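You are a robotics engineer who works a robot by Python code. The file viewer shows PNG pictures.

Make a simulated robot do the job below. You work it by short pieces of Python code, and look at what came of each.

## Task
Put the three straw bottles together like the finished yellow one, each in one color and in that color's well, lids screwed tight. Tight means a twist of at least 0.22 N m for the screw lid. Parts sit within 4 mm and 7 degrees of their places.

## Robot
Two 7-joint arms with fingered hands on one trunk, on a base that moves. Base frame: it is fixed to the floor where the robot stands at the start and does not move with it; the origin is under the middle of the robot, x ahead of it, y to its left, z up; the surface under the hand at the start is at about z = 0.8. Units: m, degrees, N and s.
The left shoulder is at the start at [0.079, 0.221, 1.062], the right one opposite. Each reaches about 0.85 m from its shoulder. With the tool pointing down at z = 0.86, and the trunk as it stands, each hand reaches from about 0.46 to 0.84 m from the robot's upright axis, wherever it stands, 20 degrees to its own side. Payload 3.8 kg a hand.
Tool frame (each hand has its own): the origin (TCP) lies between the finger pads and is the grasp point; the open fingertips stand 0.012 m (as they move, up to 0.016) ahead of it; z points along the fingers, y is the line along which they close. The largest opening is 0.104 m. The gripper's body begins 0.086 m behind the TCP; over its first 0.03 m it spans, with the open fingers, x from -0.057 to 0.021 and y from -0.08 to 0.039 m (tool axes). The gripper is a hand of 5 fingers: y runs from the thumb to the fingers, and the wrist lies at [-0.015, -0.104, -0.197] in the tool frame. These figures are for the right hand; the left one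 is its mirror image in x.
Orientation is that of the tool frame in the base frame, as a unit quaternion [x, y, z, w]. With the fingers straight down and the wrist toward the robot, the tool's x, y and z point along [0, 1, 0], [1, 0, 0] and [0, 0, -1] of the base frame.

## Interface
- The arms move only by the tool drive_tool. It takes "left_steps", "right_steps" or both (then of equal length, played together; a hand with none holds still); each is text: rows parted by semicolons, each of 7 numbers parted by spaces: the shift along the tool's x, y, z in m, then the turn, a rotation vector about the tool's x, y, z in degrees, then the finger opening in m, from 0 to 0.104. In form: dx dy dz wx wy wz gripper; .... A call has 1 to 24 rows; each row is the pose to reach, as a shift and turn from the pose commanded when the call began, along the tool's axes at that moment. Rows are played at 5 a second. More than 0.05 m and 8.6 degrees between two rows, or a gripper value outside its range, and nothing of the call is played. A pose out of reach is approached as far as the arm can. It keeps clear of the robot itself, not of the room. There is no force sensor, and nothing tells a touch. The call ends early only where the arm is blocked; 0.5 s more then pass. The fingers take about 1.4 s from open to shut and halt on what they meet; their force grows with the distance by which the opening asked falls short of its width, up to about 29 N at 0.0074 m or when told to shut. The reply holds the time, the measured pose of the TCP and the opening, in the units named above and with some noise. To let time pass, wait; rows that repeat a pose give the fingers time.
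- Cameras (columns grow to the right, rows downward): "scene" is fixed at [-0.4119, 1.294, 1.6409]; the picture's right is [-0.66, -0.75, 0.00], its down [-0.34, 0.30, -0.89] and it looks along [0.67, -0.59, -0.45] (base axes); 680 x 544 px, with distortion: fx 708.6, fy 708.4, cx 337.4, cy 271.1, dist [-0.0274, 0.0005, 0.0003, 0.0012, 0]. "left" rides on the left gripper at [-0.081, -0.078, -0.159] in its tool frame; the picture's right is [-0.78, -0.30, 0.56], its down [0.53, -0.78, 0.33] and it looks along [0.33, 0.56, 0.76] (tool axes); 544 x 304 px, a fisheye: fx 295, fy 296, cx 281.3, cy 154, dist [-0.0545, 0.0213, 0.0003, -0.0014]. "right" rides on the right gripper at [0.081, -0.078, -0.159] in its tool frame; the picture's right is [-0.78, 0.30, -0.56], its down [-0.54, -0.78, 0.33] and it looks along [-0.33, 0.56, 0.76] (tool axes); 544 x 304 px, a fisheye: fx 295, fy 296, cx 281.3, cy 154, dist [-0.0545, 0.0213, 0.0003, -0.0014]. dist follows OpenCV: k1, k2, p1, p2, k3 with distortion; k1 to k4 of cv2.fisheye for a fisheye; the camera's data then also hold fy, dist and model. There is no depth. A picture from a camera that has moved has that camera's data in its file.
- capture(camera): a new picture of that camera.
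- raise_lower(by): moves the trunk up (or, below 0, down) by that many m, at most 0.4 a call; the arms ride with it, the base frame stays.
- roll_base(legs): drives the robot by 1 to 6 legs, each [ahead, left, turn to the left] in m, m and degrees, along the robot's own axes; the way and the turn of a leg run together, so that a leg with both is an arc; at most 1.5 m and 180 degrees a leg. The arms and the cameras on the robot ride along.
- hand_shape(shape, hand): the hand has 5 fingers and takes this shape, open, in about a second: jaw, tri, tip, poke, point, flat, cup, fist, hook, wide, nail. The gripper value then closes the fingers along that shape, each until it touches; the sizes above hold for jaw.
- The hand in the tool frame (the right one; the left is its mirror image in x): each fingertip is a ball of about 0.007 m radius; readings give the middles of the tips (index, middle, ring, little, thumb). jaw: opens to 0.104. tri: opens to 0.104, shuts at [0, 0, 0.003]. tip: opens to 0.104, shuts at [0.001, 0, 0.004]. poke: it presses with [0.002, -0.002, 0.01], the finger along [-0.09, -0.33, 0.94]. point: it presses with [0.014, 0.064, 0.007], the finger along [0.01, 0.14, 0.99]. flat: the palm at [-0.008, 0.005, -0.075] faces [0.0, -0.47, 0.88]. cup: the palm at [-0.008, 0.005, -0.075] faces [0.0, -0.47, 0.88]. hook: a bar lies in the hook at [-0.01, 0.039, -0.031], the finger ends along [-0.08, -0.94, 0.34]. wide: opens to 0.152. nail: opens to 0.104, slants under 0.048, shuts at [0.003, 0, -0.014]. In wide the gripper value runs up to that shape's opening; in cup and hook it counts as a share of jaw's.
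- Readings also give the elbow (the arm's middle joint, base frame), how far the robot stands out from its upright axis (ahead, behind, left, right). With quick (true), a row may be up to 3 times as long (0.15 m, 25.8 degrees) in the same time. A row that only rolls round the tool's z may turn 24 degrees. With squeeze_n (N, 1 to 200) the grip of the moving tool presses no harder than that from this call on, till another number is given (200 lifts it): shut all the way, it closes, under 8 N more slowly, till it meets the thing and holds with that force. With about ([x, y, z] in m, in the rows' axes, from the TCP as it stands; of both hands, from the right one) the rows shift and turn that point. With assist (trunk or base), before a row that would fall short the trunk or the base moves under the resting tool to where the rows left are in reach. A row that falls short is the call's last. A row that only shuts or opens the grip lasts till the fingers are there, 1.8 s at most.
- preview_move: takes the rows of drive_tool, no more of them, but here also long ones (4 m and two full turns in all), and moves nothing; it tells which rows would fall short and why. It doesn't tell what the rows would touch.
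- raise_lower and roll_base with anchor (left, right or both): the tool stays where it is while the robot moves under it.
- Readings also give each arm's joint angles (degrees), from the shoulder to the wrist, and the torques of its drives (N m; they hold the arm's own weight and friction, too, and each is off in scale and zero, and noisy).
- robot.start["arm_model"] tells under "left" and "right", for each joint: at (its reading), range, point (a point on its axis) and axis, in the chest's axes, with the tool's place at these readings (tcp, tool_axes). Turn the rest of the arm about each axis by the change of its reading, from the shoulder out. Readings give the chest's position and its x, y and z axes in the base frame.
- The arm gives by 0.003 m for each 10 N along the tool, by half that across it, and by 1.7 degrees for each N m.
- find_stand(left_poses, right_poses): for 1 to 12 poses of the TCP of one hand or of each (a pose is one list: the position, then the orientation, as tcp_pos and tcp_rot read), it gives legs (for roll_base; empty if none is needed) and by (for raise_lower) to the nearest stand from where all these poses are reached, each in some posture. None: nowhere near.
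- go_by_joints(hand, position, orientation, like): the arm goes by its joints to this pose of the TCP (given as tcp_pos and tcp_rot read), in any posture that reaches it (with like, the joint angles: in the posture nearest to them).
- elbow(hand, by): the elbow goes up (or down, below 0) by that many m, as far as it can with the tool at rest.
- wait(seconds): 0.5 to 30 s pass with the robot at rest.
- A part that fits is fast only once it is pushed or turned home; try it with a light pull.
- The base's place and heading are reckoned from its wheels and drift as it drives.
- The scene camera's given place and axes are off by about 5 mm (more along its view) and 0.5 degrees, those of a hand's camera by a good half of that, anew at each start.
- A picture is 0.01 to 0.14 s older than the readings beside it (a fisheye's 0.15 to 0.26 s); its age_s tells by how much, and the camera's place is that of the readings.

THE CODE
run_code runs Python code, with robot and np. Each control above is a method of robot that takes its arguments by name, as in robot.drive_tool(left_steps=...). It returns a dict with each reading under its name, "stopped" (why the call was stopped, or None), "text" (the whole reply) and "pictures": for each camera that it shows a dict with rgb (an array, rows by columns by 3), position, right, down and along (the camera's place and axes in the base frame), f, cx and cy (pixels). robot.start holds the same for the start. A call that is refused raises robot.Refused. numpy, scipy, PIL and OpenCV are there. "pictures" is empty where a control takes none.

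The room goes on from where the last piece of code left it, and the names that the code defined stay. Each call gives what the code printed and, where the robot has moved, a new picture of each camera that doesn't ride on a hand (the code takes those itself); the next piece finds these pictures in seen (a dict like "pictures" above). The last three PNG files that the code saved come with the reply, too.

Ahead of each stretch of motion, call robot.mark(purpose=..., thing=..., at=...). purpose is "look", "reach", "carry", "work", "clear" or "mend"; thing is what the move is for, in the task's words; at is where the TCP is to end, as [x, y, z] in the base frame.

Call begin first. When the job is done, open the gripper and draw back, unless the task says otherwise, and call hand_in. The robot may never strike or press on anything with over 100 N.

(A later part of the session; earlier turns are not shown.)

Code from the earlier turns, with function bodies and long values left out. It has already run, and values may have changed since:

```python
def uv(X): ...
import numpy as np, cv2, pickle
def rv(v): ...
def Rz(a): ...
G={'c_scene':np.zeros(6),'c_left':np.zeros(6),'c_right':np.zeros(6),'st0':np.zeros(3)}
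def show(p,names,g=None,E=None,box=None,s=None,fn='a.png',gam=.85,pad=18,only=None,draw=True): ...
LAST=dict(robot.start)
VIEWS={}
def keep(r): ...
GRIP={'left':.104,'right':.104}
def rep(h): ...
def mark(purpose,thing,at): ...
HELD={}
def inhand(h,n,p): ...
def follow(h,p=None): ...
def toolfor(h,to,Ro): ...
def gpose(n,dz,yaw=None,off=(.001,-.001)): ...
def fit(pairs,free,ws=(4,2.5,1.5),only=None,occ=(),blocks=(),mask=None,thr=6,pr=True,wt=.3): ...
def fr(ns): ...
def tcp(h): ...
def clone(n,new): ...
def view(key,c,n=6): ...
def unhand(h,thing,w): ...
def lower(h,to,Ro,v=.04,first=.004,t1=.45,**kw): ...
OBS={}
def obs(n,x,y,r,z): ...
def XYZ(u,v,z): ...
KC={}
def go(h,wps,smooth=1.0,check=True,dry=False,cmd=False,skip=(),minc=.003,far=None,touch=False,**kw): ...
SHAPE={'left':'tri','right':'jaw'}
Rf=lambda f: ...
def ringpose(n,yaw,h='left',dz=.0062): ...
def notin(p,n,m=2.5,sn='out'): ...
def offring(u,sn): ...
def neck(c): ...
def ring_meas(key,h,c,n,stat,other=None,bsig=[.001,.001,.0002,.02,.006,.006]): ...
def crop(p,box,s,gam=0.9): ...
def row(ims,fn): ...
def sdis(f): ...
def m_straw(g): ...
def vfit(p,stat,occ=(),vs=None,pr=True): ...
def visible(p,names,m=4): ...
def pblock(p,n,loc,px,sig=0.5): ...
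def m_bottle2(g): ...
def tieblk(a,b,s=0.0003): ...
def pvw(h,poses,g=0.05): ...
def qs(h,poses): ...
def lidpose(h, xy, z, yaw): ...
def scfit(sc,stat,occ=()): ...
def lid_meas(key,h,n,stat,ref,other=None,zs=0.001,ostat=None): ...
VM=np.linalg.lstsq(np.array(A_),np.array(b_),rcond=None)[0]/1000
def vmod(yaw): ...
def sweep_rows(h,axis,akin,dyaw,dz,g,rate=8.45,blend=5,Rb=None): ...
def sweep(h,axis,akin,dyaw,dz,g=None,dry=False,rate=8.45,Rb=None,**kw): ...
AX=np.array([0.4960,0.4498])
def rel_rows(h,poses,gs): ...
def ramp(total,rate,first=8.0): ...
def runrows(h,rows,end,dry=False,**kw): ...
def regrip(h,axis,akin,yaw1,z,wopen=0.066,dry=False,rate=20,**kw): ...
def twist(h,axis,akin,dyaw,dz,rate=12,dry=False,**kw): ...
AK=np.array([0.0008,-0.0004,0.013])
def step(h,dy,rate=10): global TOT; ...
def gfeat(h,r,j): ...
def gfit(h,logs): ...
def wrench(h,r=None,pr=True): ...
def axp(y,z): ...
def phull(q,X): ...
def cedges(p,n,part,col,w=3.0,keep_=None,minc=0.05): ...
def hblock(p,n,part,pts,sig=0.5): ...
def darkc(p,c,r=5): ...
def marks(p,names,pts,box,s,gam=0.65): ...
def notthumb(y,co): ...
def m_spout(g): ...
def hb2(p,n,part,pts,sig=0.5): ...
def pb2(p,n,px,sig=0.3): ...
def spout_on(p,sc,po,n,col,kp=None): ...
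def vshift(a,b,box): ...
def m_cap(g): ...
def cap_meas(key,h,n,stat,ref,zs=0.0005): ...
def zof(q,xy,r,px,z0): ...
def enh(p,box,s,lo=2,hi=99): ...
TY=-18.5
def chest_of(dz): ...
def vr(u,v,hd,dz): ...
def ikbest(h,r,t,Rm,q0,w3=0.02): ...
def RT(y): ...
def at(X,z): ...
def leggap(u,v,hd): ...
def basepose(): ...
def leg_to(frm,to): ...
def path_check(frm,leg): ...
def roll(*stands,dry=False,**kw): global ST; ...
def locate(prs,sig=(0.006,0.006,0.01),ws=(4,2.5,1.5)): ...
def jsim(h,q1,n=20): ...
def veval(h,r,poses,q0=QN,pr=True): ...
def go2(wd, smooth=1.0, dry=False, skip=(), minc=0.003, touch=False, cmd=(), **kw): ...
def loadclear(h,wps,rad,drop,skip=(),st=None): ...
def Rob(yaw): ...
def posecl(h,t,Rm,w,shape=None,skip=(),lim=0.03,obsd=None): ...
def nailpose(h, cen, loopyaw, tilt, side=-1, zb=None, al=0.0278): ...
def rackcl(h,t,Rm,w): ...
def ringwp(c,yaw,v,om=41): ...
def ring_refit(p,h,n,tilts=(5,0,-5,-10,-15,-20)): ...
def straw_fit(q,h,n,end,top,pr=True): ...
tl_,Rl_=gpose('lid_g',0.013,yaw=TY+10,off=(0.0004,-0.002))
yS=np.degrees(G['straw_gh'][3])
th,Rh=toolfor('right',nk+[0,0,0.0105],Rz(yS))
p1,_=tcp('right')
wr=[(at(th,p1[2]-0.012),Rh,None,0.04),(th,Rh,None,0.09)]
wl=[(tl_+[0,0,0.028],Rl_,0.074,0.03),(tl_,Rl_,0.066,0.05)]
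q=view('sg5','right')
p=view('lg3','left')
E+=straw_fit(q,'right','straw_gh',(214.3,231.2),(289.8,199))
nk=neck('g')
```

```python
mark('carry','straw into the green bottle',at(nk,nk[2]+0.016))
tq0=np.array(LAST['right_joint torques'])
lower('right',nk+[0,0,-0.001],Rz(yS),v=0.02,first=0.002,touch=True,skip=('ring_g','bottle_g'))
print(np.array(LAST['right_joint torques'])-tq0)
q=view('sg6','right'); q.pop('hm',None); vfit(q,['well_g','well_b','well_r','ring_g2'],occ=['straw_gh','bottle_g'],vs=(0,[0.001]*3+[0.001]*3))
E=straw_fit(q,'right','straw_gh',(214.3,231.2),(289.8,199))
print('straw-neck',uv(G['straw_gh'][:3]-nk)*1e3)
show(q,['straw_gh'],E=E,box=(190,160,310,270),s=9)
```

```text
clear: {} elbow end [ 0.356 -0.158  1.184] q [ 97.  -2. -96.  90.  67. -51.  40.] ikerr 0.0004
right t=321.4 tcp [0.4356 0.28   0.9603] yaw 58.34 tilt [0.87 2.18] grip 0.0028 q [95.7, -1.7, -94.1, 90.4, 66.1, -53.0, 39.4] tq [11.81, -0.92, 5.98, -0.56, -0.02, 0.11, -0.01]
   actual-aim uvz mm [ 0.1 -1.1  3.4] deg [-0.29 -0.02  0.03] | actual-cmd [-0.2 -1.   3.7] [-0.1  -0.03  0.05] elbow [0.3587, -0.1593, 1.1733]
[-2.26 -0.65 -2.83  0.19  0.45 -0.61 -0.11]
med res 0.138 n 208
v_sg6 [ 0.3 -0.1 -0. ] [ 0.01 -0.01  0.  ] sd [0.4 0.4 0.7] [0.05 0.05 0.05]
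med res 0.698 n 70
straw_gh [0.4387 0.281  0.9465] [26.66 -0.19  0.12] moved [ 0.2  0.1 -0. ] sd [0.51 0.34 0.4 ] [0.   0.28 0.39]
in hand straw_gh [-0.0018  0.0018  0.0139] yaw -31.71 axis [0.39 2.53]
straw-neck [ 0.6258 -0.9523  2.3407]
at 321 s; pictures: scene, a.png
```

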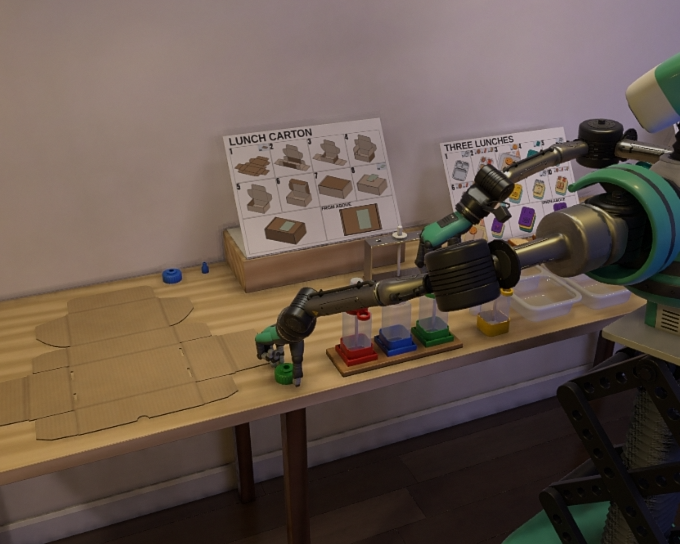

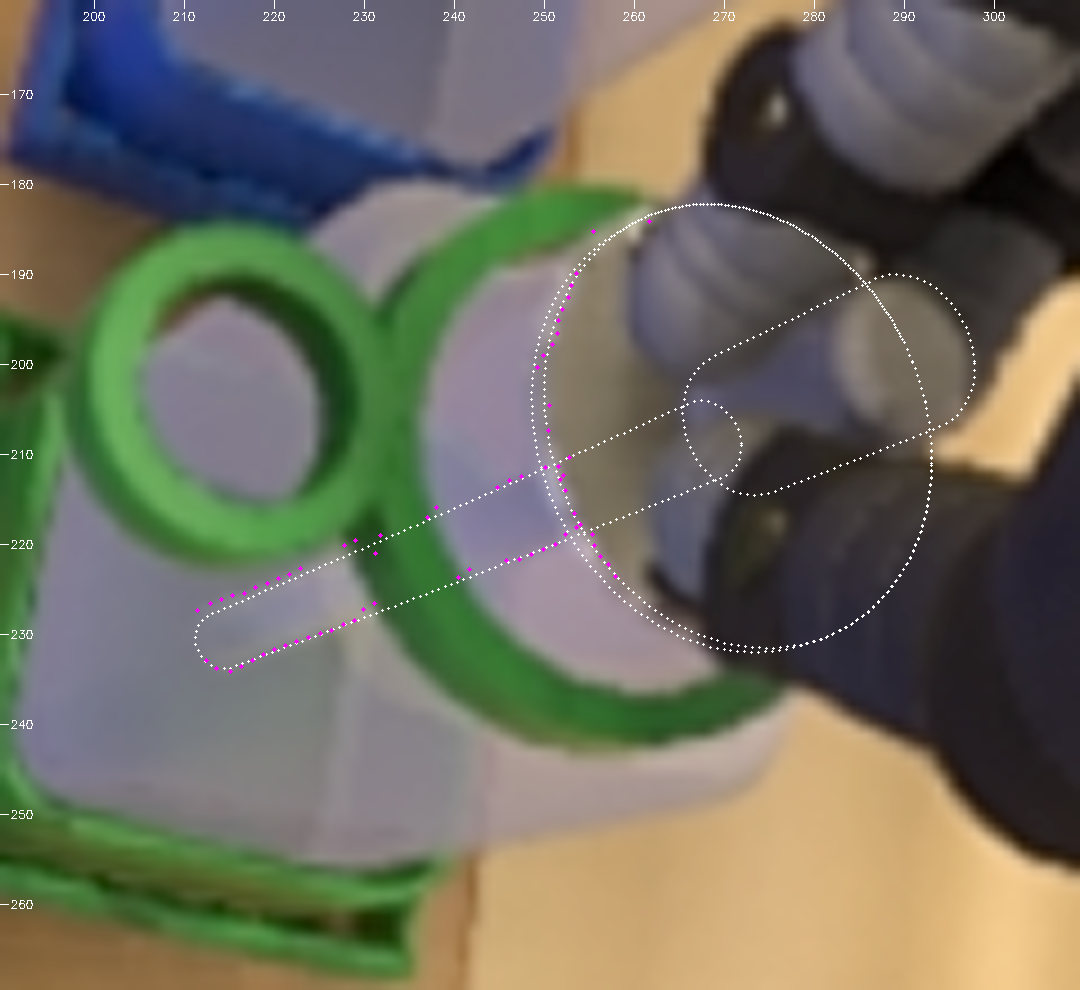

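```python
unhand('right','straw in the green bottle',0.032); HELD.pop('right'); KC.pop('right',None); rep('right')
q=view('sg7','right'); q.pop('hm',None); vfit(q,['well_g','well_b','well_r','ring_g2'],occ=['straw_gh','bottle_g'],vs=(0,[0.001]*3+[0.001]*3))
clone('straw_gh','straw_g'); G['straw_g'][4:]=0
E=fit([(q,['straw_g'])],{'straw_g':(None,[0.001,0.001,0.0004,0,0.01,0.01])},only={'straw':['disk','stub','tube']},ws=(2.5,1.5),wt=0.1)
print('straw-neck',uv(G['straw_g'][:3]-nk)*1e3)
show(q,['straw_g'],E=E,box=(190,160,310,270),s=9)
print(sdis(lidpose)); print(sdis(lid_meas)); print(sdis(twist)); print(sdis(regrip)); print(sdis(vmod)); print(VM,AK,AX)
```

```text
right t=323.1 tcp [0.4355 0.2798 0.9569] yaw 58.30 tilt [0.75 1.97] grip 0.0392 q [95.5, -1.8, -94.3, 90.3, 66.1, -53.0, 39.4] tq [14.41, 0.09, 8.42, -0.02, -0.44, 0.7, 0.06]
med res 0.145 n 200
v_sg7 [ 0.3  0.1 -0.1] [ 0.   -0.    0.01] sd [0.4 0.4 0.7] [0.05 0.05 0.05]
med res 0.343 n 189
straw_g [0.4383 0.2804 0.9465] [26.66  0.39 -0.06] moved [-0.4 -0.6 -0. ] sd [0.3  0.13 0.36] [0.   0.17 0.28]
straw-neck [ 0.4533 -1.6561  2.3315]
HELD h [] UNPACK_SEQUENCE:3 STORE_FAST_STORE_FAST:nn, a ->B Rdown yaw call1 B op@ ->Ro0 np .degrees|self np .arctan2|self Ro0 #(1, 0) [] Ro0 #(0, 0) [] call2 call1 ->yo toolfor h np .r_ xy #0 [] xy #1 [] z BUILD_TUPLE:3 [] Rz yo call1 call3 RETURN_VALUE:
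view LOAD_FAST_LOAD_FAST:key, h call2 ->p view #'s' key op+ #'scene' call2 STORE_FAST_LOAD_FAST:sc, p n BUILD_LIST:1 BUILD_TUPLE:2 LOAD_FAST_LOAD_FAST:sc, n BUILD_LIST:1 BUILD_TUPLE:2 BUILD_LIST:2 ->prs follow LOAD_FAST_LOAD_FAST:h, p call2 POP_TOP: vfit LOAD_FAST_LOAD_FAST:p, stat n BUILD_LIST:1 #0 BUILD_LIST:0 #(0.0008, 0.0008, 0.0005, 0.001, 0.001, 0.001) LIST_EXTEND:1 BUILD_TUPLE:2 #('occ', 'vs') CALL_KW:4 POP_TOP: follow LOAD_FAST_LOAD_FAST:h, p call2 POP_TOP: other TO_BOOL: POP_JUMP_IF_FALSE:to L1 view #'o' key op+ other call2 STORE_FAST_LOAD_FAST:po, po .pop|self #'hm' #None call2 POP_TOP: vfit LOAD_FAST_LOAD_FAST:po, ostat #0 BUILD_LIST:0 #(0.001, 0.001, 0.001, 0.003, 0.003, 0.003) LIST_EXTEND:1 BUILD_TUPLE:2 #False #('vs', 'pr') CALL_KW:4 POP_TOP: prs .append|self LOAD_FAST_LOAD_FAST:po, n BUILD_LIST:1 BUILD_TUPLE:2 call1 POP_TOP: fit LOAD_FAST_LOAD_FAST:prs, n #None #0.002 #0.002 zs #0 #0.04 #0.04 BUILD_LIST:6 BUILD_TUPLE:2 BUILD_MAP:1 #(3, 2, 1.2) #0.1 #('ws', 'wt') CALL_KW:4 ->E inhand LOAD_FAST_LOAD_FAST:h, n p call3 POP_TOP: print #'off' G n [] #None #3 BINARY_SLICE: G ref [] #None #3 BINARY_SLICE: op- #1000 op* .round|self #1 call1 #'z %.4f' G n [] #2 [] op% call3 POP_TOP: pj cor p call1 G n [] #None #None #3 BUILD_SLICE:2 BUILD_TUPLE:2 [] call2 #0 [] .round|self call0 .astype|self int call1 ->c pj cor sc call1 G n [] #None #None #3 BUILD_SLICE:2 BUILD_TUPLE:2 [] call2 #0 [] .round|self call0 .astype|self int call1 ->cs show LOAD_FAST_LOAD_FAST:p, n BUILD_LIST:1 E GET_ITER: LOAD_FAST_AND_CLEAR:e SWAP:2 BUILD_LIST:0 SWAP:2 GET_ITER: FOR_ITER:to L6 STORE_FAST_LOAD_FAST:e, e #0 [] p IS_OP:0 POP_JUMP_IF_TRUE:to L5 JUMP_BACKWARD:to L3 e LIST_APPEND:2 JUMP_BACKWARD:to L3 END_FOR: POP_TOP: SWAP:2 ->e c #0 [] #55 op- c #1 [] #55 op- c #0 [] #55 op+ c #1 [] #55 op+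 BUILD_TUPLE:4 #6.5 #'a.png' #0.7 #('E', 'box', 's', 'fn', 'gam') CALL_KW:7 ->a show LOAD_FAST_LOAD_FAST:sc, n BUILD_LIST:1 cs #0 [] #28 op- cs #1 [] #30 op- cs #0 [] #28 op+ cs #1 [] #30 op+ BUILD_TUPLE:4 #12 #'a.png' #False #('box', 's', 'fn', 'draw') CALL_KW:6 ->b tile a b BUILD_LIST:2 #'a.png' call2 POP_TOP: p RETURN_VALUE: SWAP:2 POP_TOP: SWAP:2 ->e RERAISE:0
KC h [] UNPACK_SEQUENCE:2 STORE_FAST_STORE_FAST:p0, R0 yawof R0 call1 ->y0 ramp LOAD_FAST_LOAD_FAST:dyaw, rate min #6.0 rate call2 #('first',) CALL_KW:3 ->ys LOAD_FAST_LOAD_FAST:p0, R0 np .r_ akin #None #2 BINARY_SLICE: #0 BUILD_TUPLE:2 [] op@ op+ ->c0 BUILD_LIST:0 ->poses enumerate ys call1 GET_ITER: FOR_ITER:to L2 UNPACK_SEQUENCE:2 STORE_FAST_STORE_FAST:i, y min #1 i #1 op+ #5 op/ call2 ->b Rdown LOAD_FAST_LOAD_FAST:y0, y op+ call1 ->Rm np .r_ c0 #None #2 BINARY_SLICE: np .array|self axis #None #2 BINARY_SLICE: call1 c0 #None #2 BINARY_SLICE: op- b op* op+ c0 #2 [] LOAD_FAST_LOAD_FAST:dz, y op* dyaw op/ op+ BUILD_TUPLE:2 [] ->c poses .append|self c Rm np .r_ akin #None #2 BINARY_SLICE: #0 BUILD_TUPLE:2 [] op@ op- Rm BUILD_TUPLE:2 call1 POP_TOP: JUMP_BACKWARD:to L1 END_FOR: POP_TOP: runrows h rel_rows LOAD_FAST_LOAD_FAST:h, poses GRIP h [] BUILD_LIST:1 len poses call1 op* call3 poses #-1 [] dry BUILD_TUPLE:4 BUILD_MAP:0 kw DICT_MERGE:1 CALL_FUNCTION_EX:1 RETURN_VALUE:
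KC h [] UNPACK_SEQUENCE:2 STORE_FAST_STORE_FAST:p0, R0 yawof R0 call1 ->y0 LOAD_FAST_LOAD_FAST:y0, yaw1 COMPARE_OP:bool(>) POP_JUMP_IF_FALSE:to L2 y0 #360 op-= STORE_FAST_LOAD_FAST:y0, y0 yaw1 COMPARE_OP:bool(>) POP_JUMP_IF_FALSE:to L2 JUMP_BACKWARD:to L1 y0 ramp LOAD_FAST_LOAD_FAST:yaw1, y0 op- rate call2 op+ ->ys np .r_ axis #None #2 BINARY_SLICE: z BUILD_TUPLE:2 [] Rdown yaw1 call1 np .r_ akin #None #2 BINARY_SLICE: #0 BUILD_TUPLE:2 [] op@ op- ->tend np .r_ axis #None #2 BINARY_SLICE: z BUILD_TUPLE:2 [] ->tmid LOAD_FAST_LOAD_FAST:p0, R0 BUILD_TUPLE:2 BUILD_LIST:1 ys #None #-1 BINARY_SLICE: GET_ITER: LOAD_FAST_AND_CLEAR:y SWAP:2 BUILD_LIST:0 SWAP:2 GET_ITER: FOR_ITER:to L5 STORE_FAST_LOAD_FAST:y, tmid Rdown y call1 BUILD_TUPLE:2 LIST_APPEND:2 JUMP_BACKWARD:to L4 END_FOR: POP_TOP: SWAP:2 ->y op+ tend Rdown yaw1 call1 BUILD_TUPLE:2 BUILD_LIST:1 #2 op* op+ ->poses wopen BUILD_LIST:1 len poses call1 #1 op- op* #0.0 BUILD_LIST:1 op+ ->gs runrows h rel_rows h poses gs call3 poses #-1 [] dry BUILD_TUPLE:4 BUILD_MAP:0 kw DICT_MERGE:1 CALL_FUNCTION_EX:1 RETURN_VALUE: SWAP:2 POP_TOP: SWAP:2 ->y RERAISE:0
np .r_ VM #None #2 BINARY_SLICE: Rz yaw call1 #None #2 BUILD_SLICE:2 #None #2 BUILD_SLICE:2 BUILD_TUPLE:2 [] VM #2 #None BINARY_SLICE: op@ op+ #0 BUILD_TUPLE:2 [] RETURN_VALUE:
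[ 0.0005  0.0009 -0.0002 -0.001 ] [ 0.0008 -0.0004  0.013 ] [0.496  0.4498]
at 323 s; pictures: scene, a.png
```

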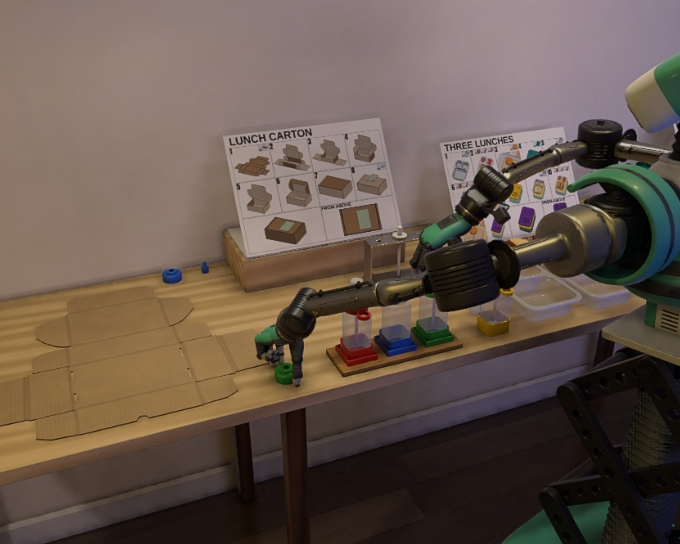

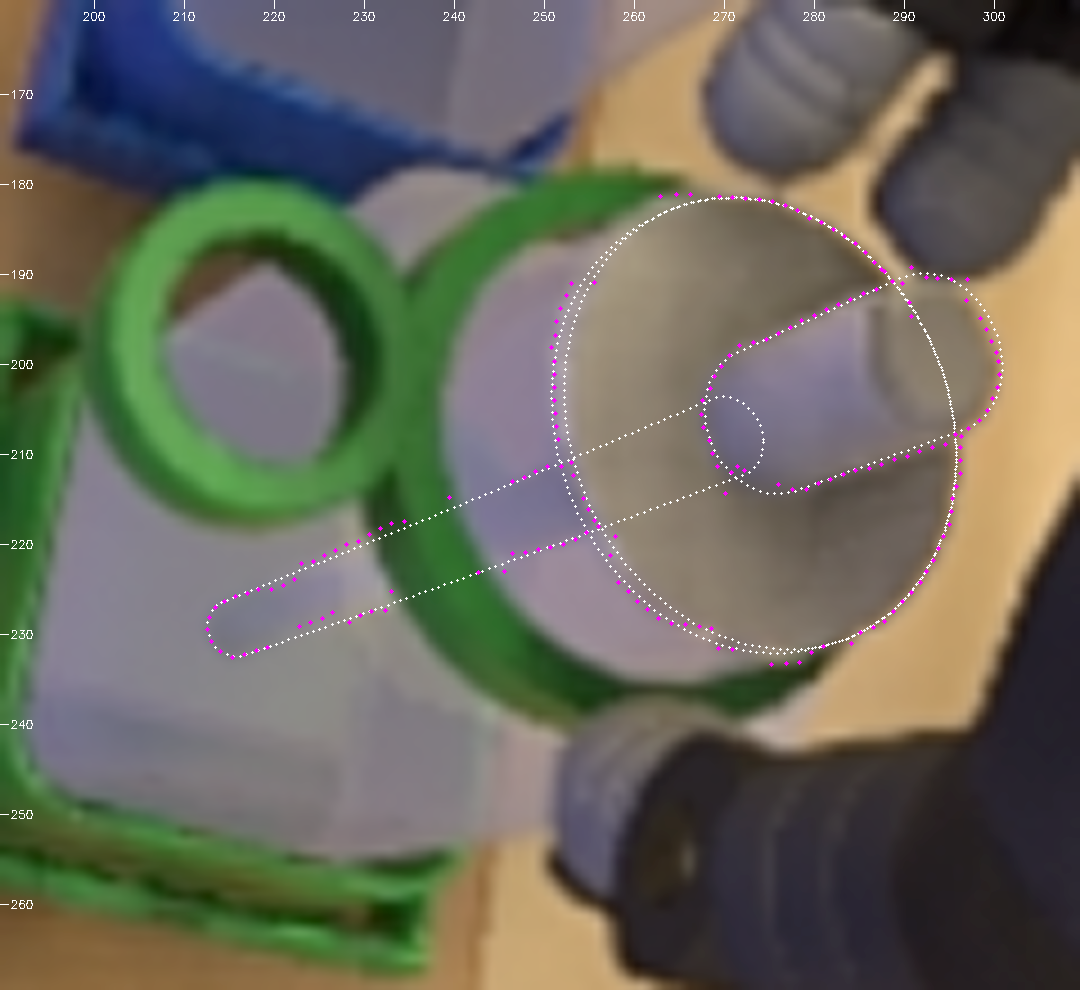

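```python
def campx(h,t,Rm,X):
    s=1 if h=='right' else -1
    c=t+Rm@np.array([s*0.081,-0.078,-0.159]); A=np.array([[-0.78,0.30*s,-0.56*s],[-0.54*s,-0.78,0.33],[-0.33*s,0.56,0.76]])
    d=A@(Rm.T@(np.array(X)-c)); th_=np.arccos(d[2]/np.linalg.norm(d)); r_=th_*(1-0.0545*th_**2)
    return (np.array([281.3,154])+295*r_*d[:2]/np.hypot(*d[:2])).round(0), round(np.linalg.norm(d),3)
for u_,v_,z_,y_ in [(0.42,0.12,1.08,95),(0.42,0.12,1.10,110),(0.46,0.14,1.10,110),(0.50,0.16,1.10,120),(0.45,0.12,1.12,100)]:
    print(u_,v_,z_,y_,campx('right',XYZ(u_,v_,z_),RT(y_),at(nk,0.955)),campx('right',XYZ(u_,v_,z_),RT(y_),at(nk,0.82)))
    veval('right',LAST,[('rest',XYZ(u_,v_,z_),RT(y_))])
```

```text
0.42 0.12 1.08 95 (array([257.,  33.]), np.float64(0.47)) (array([221.,  77.]), np.float64(0.562))
   right rest [ 77  44 -52 116  96 -82 -11] 
0.42 0.12 1.1 110 (array([290.,  66.]), np.float64(0.496)) (array([251., 103.]), np.float64(0.588))
   right rest [ 80  40 -51 109 105 -88 -27] 
0.46 0.14 1.1 110 (array([268.,  51.]), np.float64(0.486)) (array([231.,  91.]), np.float64(0.58))
   right rest [ 81  34 -51  98 102 -90 -32] 
0.5 0.16 1.1 120 (array([272.,  53.]), np.float64(0.49)) (array([235.,  92.]), np.float64(0.583))
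   right rest [ 84  24 -52  80 102 -97 -48] 
0.45 0.12 1.12 100 (array([245.,  43.]), np.float64(0.503)) (array([214.,  83.]), np.float64(0.599))
   right rest [ 83  40 -51 105 102 -87 -20]
at 323 s; pictures: none, as the robot has not moved
```

```python
obs('straw_g',*G['straw_g'][:2],0.006,0.969)
p=view('lg4','left'); fit([(p,['lid_g'])],{p['vk']:(0,[0.002,0.002,0.0005,0.001,0.001,0.001])},ws=(4,2.5,1.5),wt=0.1,pr=False)
tl_,Rl_=gpose('lid_g',0.013,yaw=TY+10,off=(0.0004,-0.002))
p1,R1_=tcp('right')
wr=[(p1+[0,0,0.04],None,None,0.12),(XYZ(0.38,0.30,1.05),RT(88),None,0.2),(XYZ(0.43,0.12,1.09),RT(105),0.05,0.2)]
wl=[(tl_,Rl_,None,0.01),(tl_,Rl_,0.0,1),(tl_+[0,0,1e-5],Rl_,0.0,0.00001)]
mark('reach','green lid',tl_)
go2({'left':wl,'right':wr},skip=('ring_g','bottle_g','lid_g','straw_g'),squeeze_n=14,touch=True)
print(LAST['left_fingertips'])
HELD.pop('left',None)
p=view('lg5','left'); G[p['vk']]=G['v_lg4'].copy(); clone('lid_g','lid_gh')
E=fit([(p,['lid_gh'])],{'lid_gh':(None,[0.003,0.003,0.0002,0,0.005,0.005])},ws=(4,2.5,1.5),wt=0.1); inhand('left','lid_gh',p)
show(p,['lid_gh'],E=E,fn='b.png')
q=view('sg8','right',8); q.pop('hm',None); print(visible(q,['well_g','well_b','well_r','spout_g','cap_2','straw_2','lid_r2']))
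show(q,['straw_g','ring_g2','well_g','well_b','well_r','spout_g','cap_2'],box=(170,0,400,200),s=5)
```

```text
clear: {} elbow end [0.168 0.546 1.164] q [  95.   84. -119.   73.  123.  -28.  -35.] ikerr 0.0002
   clear: {} elbow end [ 0.26  -0.393  1.228] q [109.  49. -87. 109. 120. -67. -31.] ikerr 0.0000
tcp-tcp distance [0.36 0.37 0.39 0.42 0.46 0.5  0.54 0.58 0.62 0.66 0.68 0.69]
left t=326.0 tcp [0.5441 0.5988 0.8133] yaw -8.34 tilt [-0.03 -0.12] grip 0.0386 q [95.0, 83.4, -119.0, 73.0, 123.2, -27.6, -35.7] tq [9.02, 0.27, 6.55, -1.17, 0.15, 0.61, 0.01]
   actual-aim uvz mm [-0.4  0.5  0. ] elbow [0.1674, 0.5461, 1.1627]
right t=326.0 tcp [ 0.4454 -0.024   1.088 ] yaw 86.70 tilt [0.19 0.12] grip 0.0481 q [95.1, 47.8, -71.0, 109.4, 112.3, -74.1, -27.4] tq [14.3, 0.11, 8.15, -0.96, 0.43, 0.65, 0.02]
   actual-aim uvz mm [ 0.  -1.4 -2. ] elbow [0.267, -0.3876, 1.1854]
[[-0.0088, 0.0261, 0.0038], [0.0089, 0.0254, 0.0042], [0.0247, -0.0052, -0.0651], [0.0364, -0.0057, -0.0699], [-0.0004, -0.0288, 0.0031]]
med res 0.200 n 114
lid_gh [0.5439 0.5993 0.8003] [ 0.    0.08 -0.04] moved [1.5 0.4 0. ] sd [0.2  0.14 0.19] [0.   0.27 0.27]
in hand lid_gh [-0.0008  0.      0.0129] yaw 8.34 axis [-0.2  -0.04]
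['well_g', 'well_b', 'well_r', 'spout_g', 'cap_2', 'straw_2', 'lid_r2']
at 326 s; pictures: scene, b.png, a.png
```

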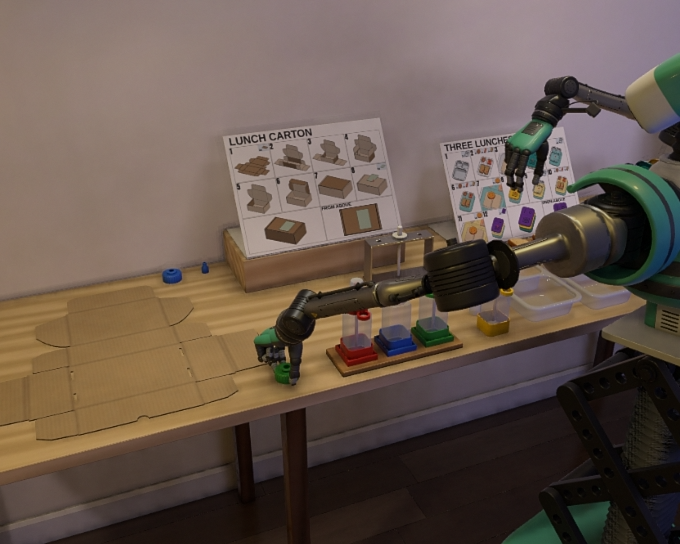

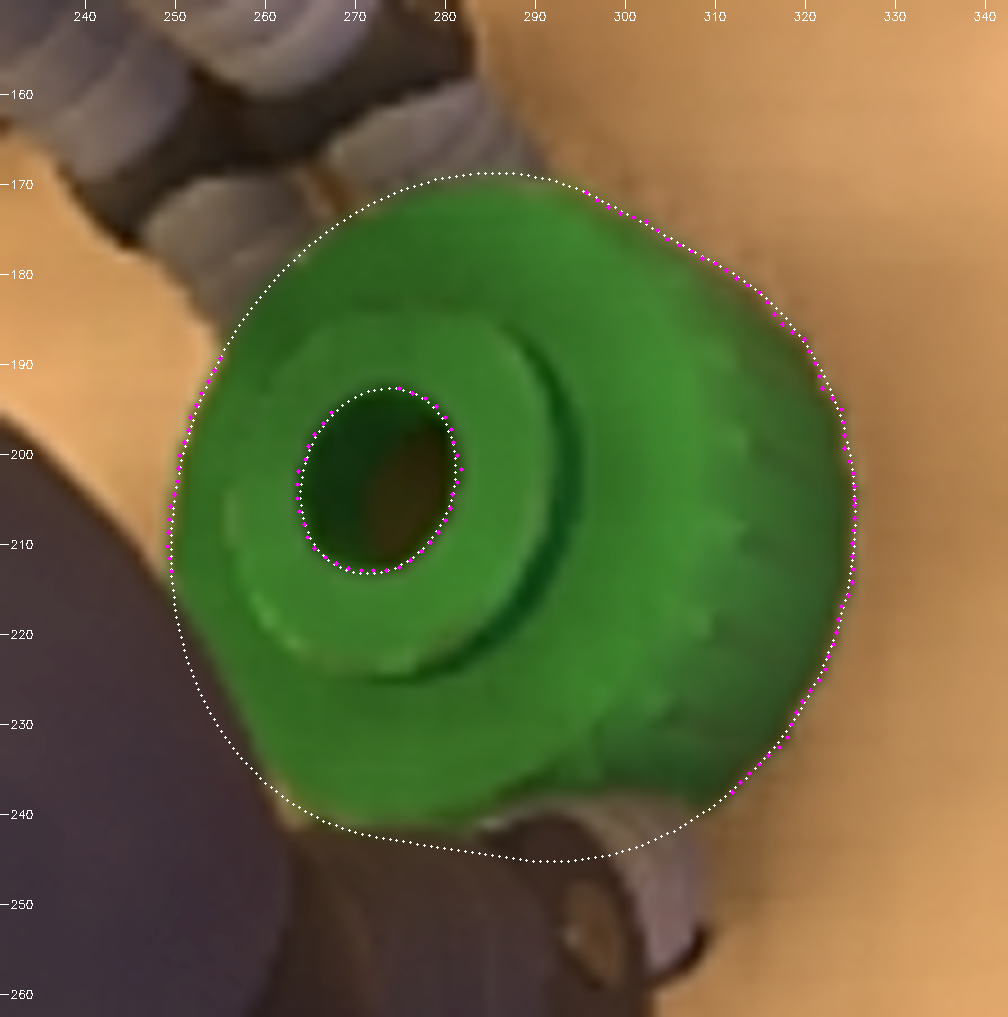

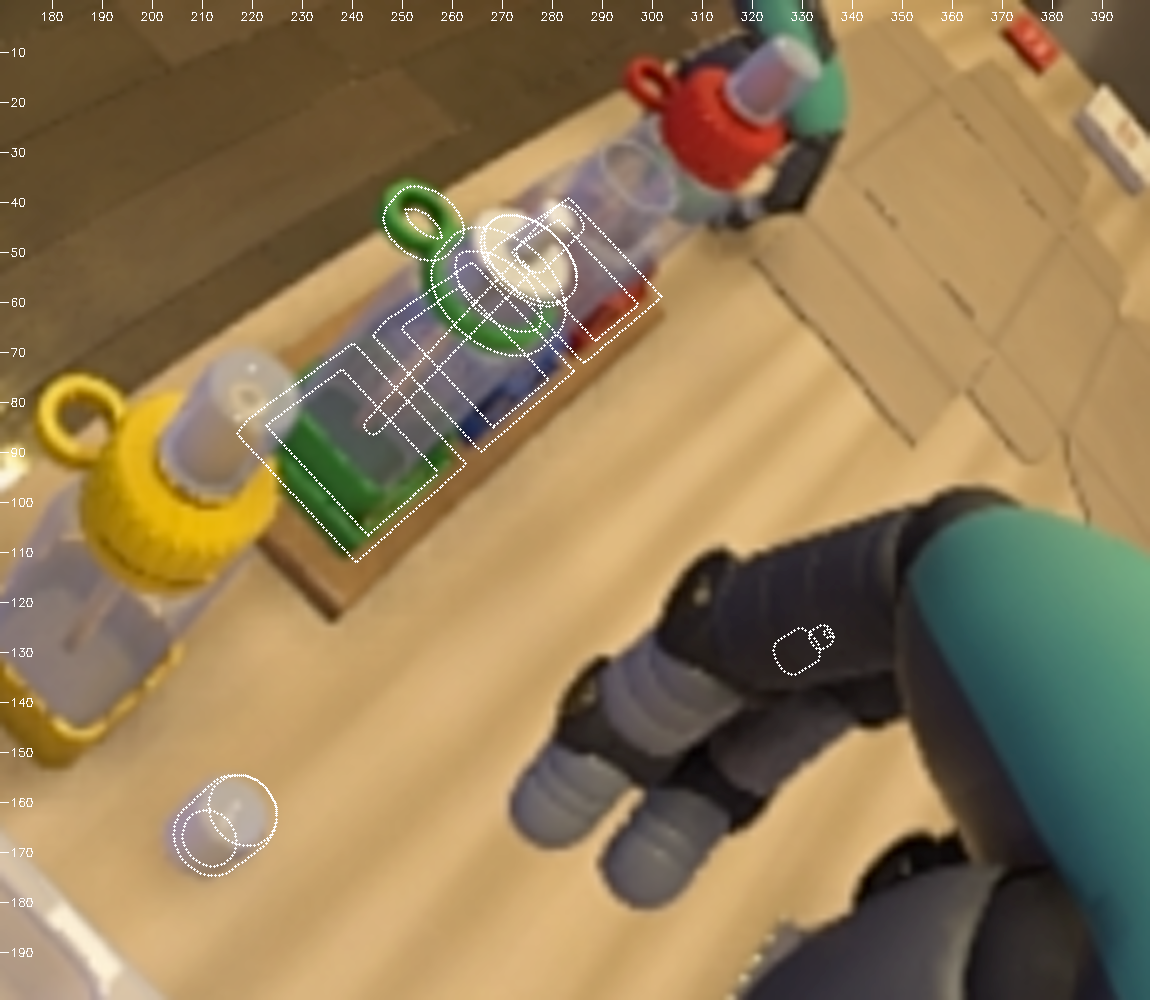

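```python
vfit(q,['well_g','ring_g2','cap_2'],vs=(0,[0.0015]*3+[0.003]*3))
q7=VIEWS['sg7']
E=fit([(q,['straw_g']),(q7,['straw_g'])],{'straw_g':(None,[0.001,0.001,0.0006,0,0.005,0.005])},only={'straw':['disk','stub']},ws=(2,1.2),wt=0.1)
nk=neck('g'); print('straw-neck',uv(G['straw_g'][:3]-nk)*1e3, 'ring-neck',uv(G['ring_g2'][:3]-nk)*1e3)
show(q,['straw_g','ring_g2'],E=E,box=(240,28,300,80),s=14)
t_,R_=tcp('left')
for ya in (95,80,65,50):
    seq=[(t_+[0,0,0.1],R_),(XYZ(0.42,0.62,1.02),RT(30)),(XYZ(0.40,0.45,1.02),RT(ya-10)),(at(nk,1.0),RT(ya)),(at(nk,0.949),RT(ya))]+[(at(nk,0.946),RT(y_)) for y_ in np.linspace(ya,-120,12)[1:]]
    print(ya,pvw('left',seq,0.0))
```

```text
med res 0.234 n 96
v_sg8 [1.2 0.9 0.5] [-0.04 -0.18 -0.01] sd [1.1 1.1 1.2] [0.13 0.12 0.15]
med res 0.376 n 181
straw_g [0.4377 0.2802 0.947 ] [26.66  0.42 -0.14] moved [-0.6 -0.2  0.6] sd [0.34 0.15 0.44] [0.   0.26 0.27]
straw-neck [-0.0287 -1.999   2.8854] ring-neck [  0.0083   0.5906 -22.7127]
95 every row is in reach
80 every row is in reach
65 every row is in reach
50 every row is in reach
at 326 s; pictures: scene, a.png
```

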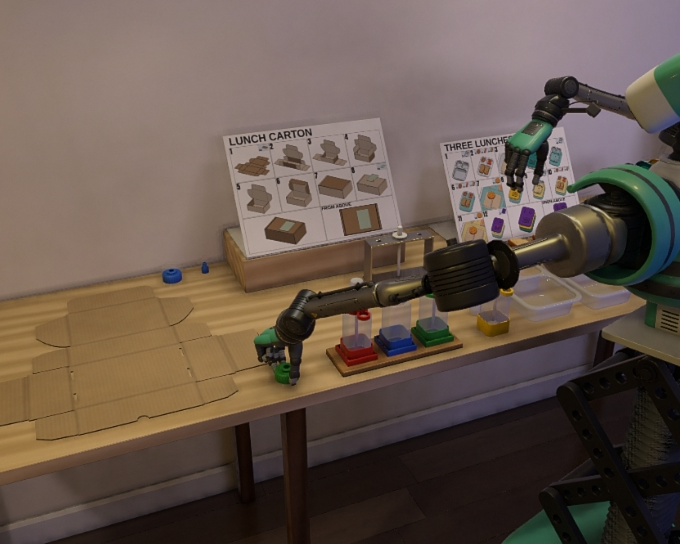

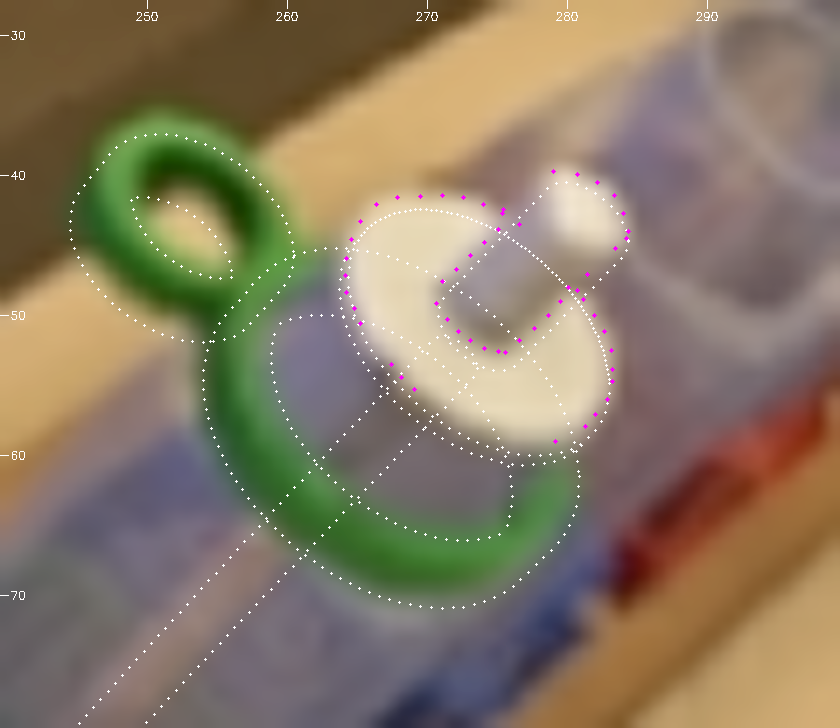

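```python
G['straw_g'][:3]=[0.4381,0.2804,0.9467]; G['straw_g'][4:]=0
OBS.pop('lid_g',None)
YA=TY+88
th,Rh=lidpose('left',G['straw_g'][:2],0.959,YA)
t_,R_=tcp('left')
wl=[(t_+[0,0,0.04],None,None,0.14),(XYZ(0.39,0.715,0.97),RT(18),None,0.22),(XYZ(0.425,0.60,1.03),RT(38),None,0.2),(XYZ(0.385,0.45,1.02),RT(70),None,0.2),(th+[0,0,0.035],Rh,None,0.15),(th,Rh,None,0.06)]
loadclear('left',wl,0.025,0.013,skip=('straw_g','bottle_g','ring_g'))
if go('left',wl,dry=True,skip=('straw_g','bottle_g','ring_g')):
    mark('carry','green lid onto the green bottle',th-[0,0,0.02])
    go('left',wl,skip=('straw_g','bottle_g','ring_g'))
    p=view('lg6','left'); follow('left',p)
    show(p,['lid_gh','well_g','well_b','well_r','spout_g','ring_g2'],box=(0,0,544,304),s=2.4)
```

```text
load clearance {'cap_rr': np.float64(0.058), 'bottle_b': np.float64(0.056), 'bottle_b_neck': np.float64(0.049)}
   clear: {} elbow end [0.278 0.483 1.233] q [ 118.   57. -114.  132.   73. -108.  143.] ikerr 0.0002
20 rows: every row is in reach
   clear: {} elbow end [0.278 0.483 1.233] q [ 118.   57. -114.  132.   73. -108.  143.] ikerr 0.0002
left t=330.3 tcp [0.4368 0.2813 0.9728] yaw 69.45 tilt [ 0.17 -0.31] grip 0.0375 q [118.2, 57.5, -114.7, 131.8, 73.0, -107.7, 142.8] tq [10.54, -2.34, 5.87, -0.81, -0.49, -0.54, -0.03]
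   actual-aim uvz mm [-0.6  0.4  0.9] deg [-0.2  -0.07 -0.05] | actual-cmd [-0.6  0.4  0.9] [-0.2  -0.07 -0.05] elbow [0.2785, 0.4807, 1.2381]
at 330 s; pictures: scene, a.png
```

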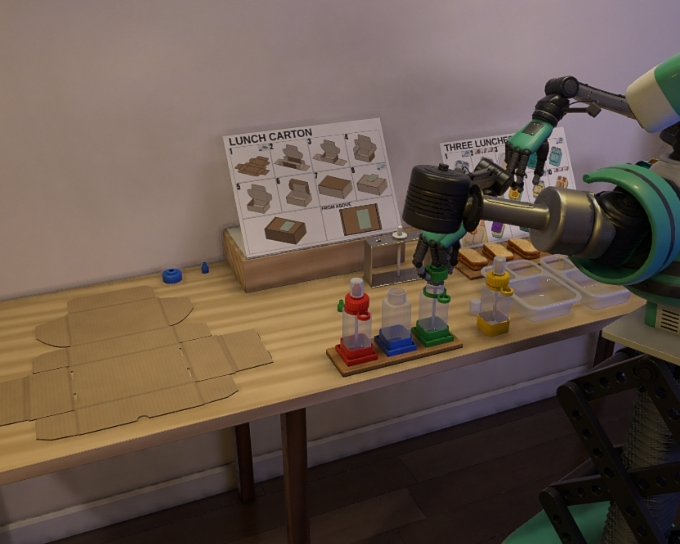

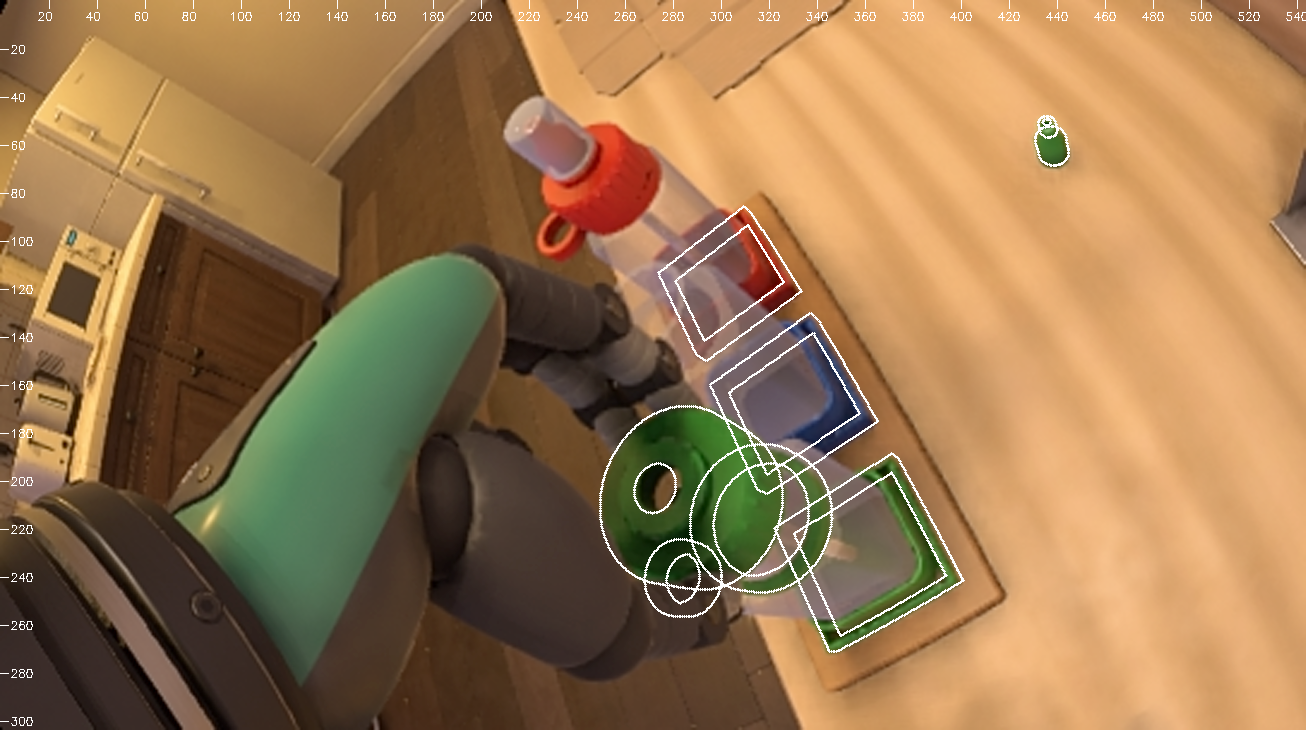

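```python
p=lid_meas('lg7','left','lid_gh',['well_g','well_b','well_r','spout_g'],'straw_g')
print('lid-straw uv',uv(G['lid_gh'][:3]-G['straw_g'][:3])*1e3,'lid-neck',uv(G['lid_gh'][:3]-nk)*1e3,np.degrees(G['lid_gh'][4:]))
q=view('lg7r','right',8); q.pop('hm',None)
show(q,[],box=(245,15,310,80),s=14,fn='b.png')
```

```text
med res 0.127 n 262
v_lg7 [1.1 0.3 0.1] [-0.03 -0.02  0.01] sd [0.4 0.4 0.4] [0.05 0.05 0.05]
med res 0.183 n 100
lid_gh [0.4394 0.2807 0.9602] [77.77  0.38  1.38] moved [ 0.4 -0.6  0.2] sd [0.38 0.4  0.49] [0.   0.87 0.98]
in hand lid_gh [-0.0015 -0.0004  0.0127] yaw 8.34 axis [-1.73 -0.08]
off [ 1.3  0.3 13.5] z 0.9602
lid-straw uv [ 1.1438  0.6945 13.4627] lid-neck [ 1.4083 -1.0258 16.0246] [0.3782 1.3828]
at 330 s; pictures: a.png, b.png
```

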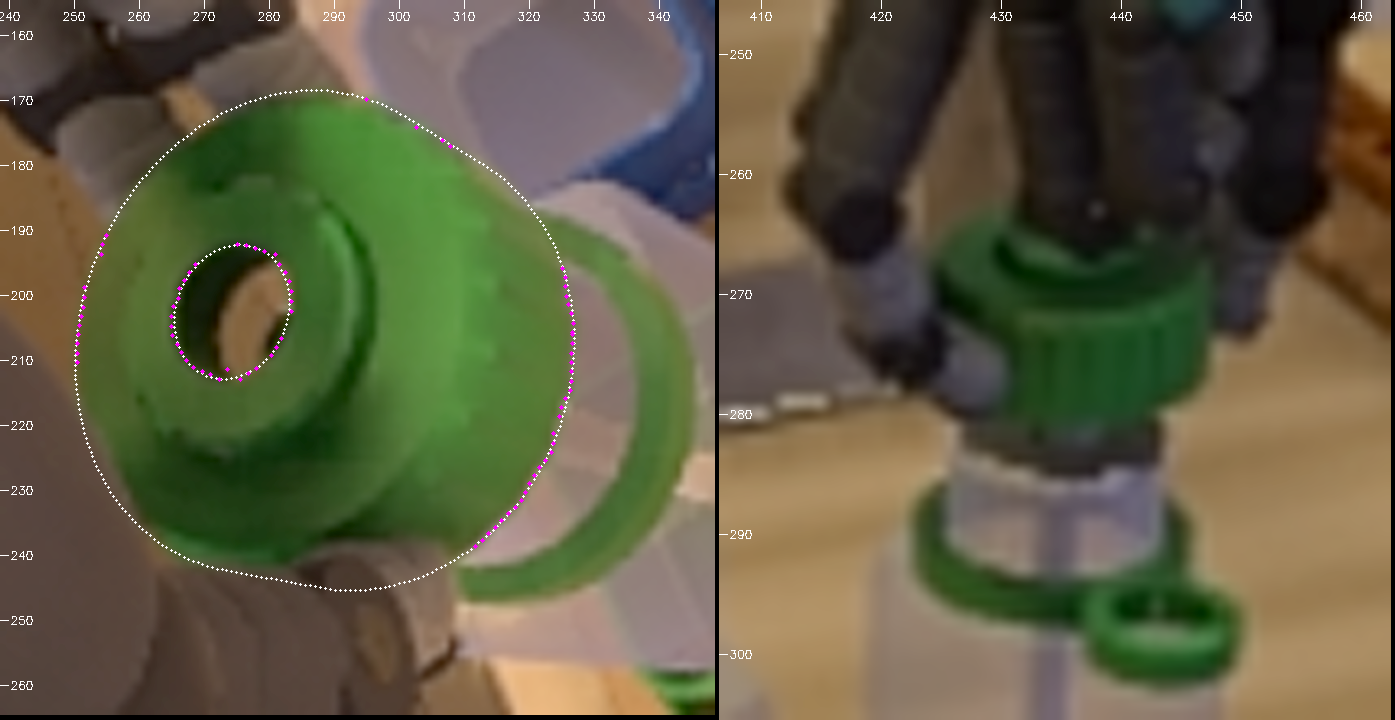

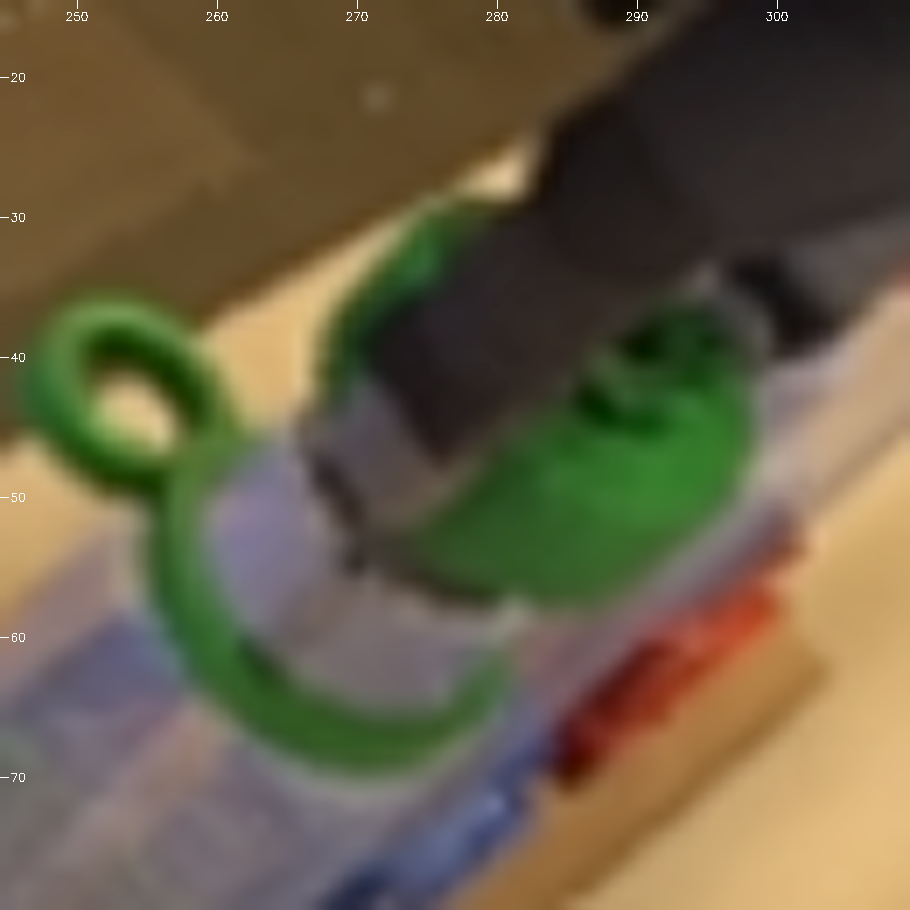

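```python
clone('ring_g2','ring_g3')
E=fit([(p,['ring_g3'])],{'ring_g3':(None,[0.0015,0.0015,0.0001,0.0,0.0,0.0])},ws=(2.5,1.5),wt=0.1,occ=['lid_gh'])
print('ring now - before',uv(G['ring_g3'][:3]-G['ring_g2'][:3])*1e3)
d_=(G['ring_g3'][:2]-G['ring_g2'][:2])*0.7
sxy=G['straw_g'][:2]+d_; nxy=(nk[:2]*0.6+G['ring_g2'][:2]*0.4)+d_
print(sxy,nxy)
w0=wrench('left'); B0=dict(LAST)
Ro=Rz(np.degrees(G['lid_gh'][3]))@rv([0,0,0])
Ro=rv(np.r_[G['lid_gh'][4:]*0.4,0])@Ro     # take out only the surer part of the measured tilt
t1,R1=toolfor('left',np.r_[sxy,0.9575],Ro); t2,_=toolfor('left',np.r_[sxy,0.9495],Ro); t3,_=toolfor('left',np.r_[nxy,0.9455],Ro); t4,_=toolfor('left',np.r_[nxy,0.938],Ro)
go('left',[(t1,R1,None,0.007),(t2,R1,None,0.018),(t3,R1,None,0.012),(t4,R1,None,0.02)],skip=('straw_g','bottle_g','ring_g'),touch=True)
w1_=wrench('left')
p=lid_meas('lg8','left','lid_gh',['well_g','well_b','well_r','spout_g'],'straw_g')
print('lid-neck',uv(G['lid_gh'][:3]-nk)*1e3,np.degrees(G['lid_gh'][4:]))
```

```text
med res 0.141 n 102
ring_g3 [0.4388 0.2823 0.9214] [169.03   0.56  -0.02] moved [ 0.2 -0.4 -0. ] sd [0.16 0.14 0.1 ] [0. 0. 0.]
ring now - before [ 0.2907 -0.3338 -0.0028]
[0.4382 0.2801] [0.4386 0.2821]
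F [-0.6  0.4  1.1] M [-0.14 -0.06 -0.03] sdMz 0.10 d [-0.87 -0.27 -0.18 -0.11 -0.01  0.05 -0.03]
   clear: {} elbow end [0.277 0.485 1.225] q [ 115.   58. -116.  132.   69. -106.  144.] ikerr 0.0004
left t=332.9 tcp [0.4346 0.2821 0.9494] yaw 69.31 tilt [ 1.2  -0.54] grip 0.0375 q [115.7, 57.7, -117.3, 132.5, 68.8, -105.2, 145.1] tq [11.1, -1.46, 6.07, -0.06, -0.34, -0.72, -0.01]
   actual-aim uvz mm [-2.1 -1.7 -1.4] deg [ 0.04 -0.16 -0.12] | actual-cmd [-1.3 -0.8 -0.7] [-0.06 -0.23 -0.16] elbow [0.2755, 0.4824, 1.2289]
F [ 1.2 -0.5 -0.9] M [0.1  0.05 0.02] sdMz 0.10 d [-0.28  0.47  0.1   0.28  0.14 -0.13 -0.01]
med res 0.272 n 257
v_lg8 [2.3 1.  0.3] [-0.08 -0.02  0.02] sd [0.3 0.4 0.4] [0.05 0.05 0.05]
med res 0.219 n 62
lid_gh [0.4386 0.2827 0.9369] [77.63 -3.89 -1.42] moved [-0.   0.5 -0. ] sd [0.38 0.73 0.77] [0.   0.89 1.04]
in hand lid_gh [-0.0013  0.0001  0.0128] yaw 8.35 axis [1.34 3.11]
off [ 0.5  2.3 -9.8] z 0.9369
lid-neck [ 0.0093  0.653  -7.1952] [-3.893  -1.4187]
at 333 s; pictures: scene, a.png
```

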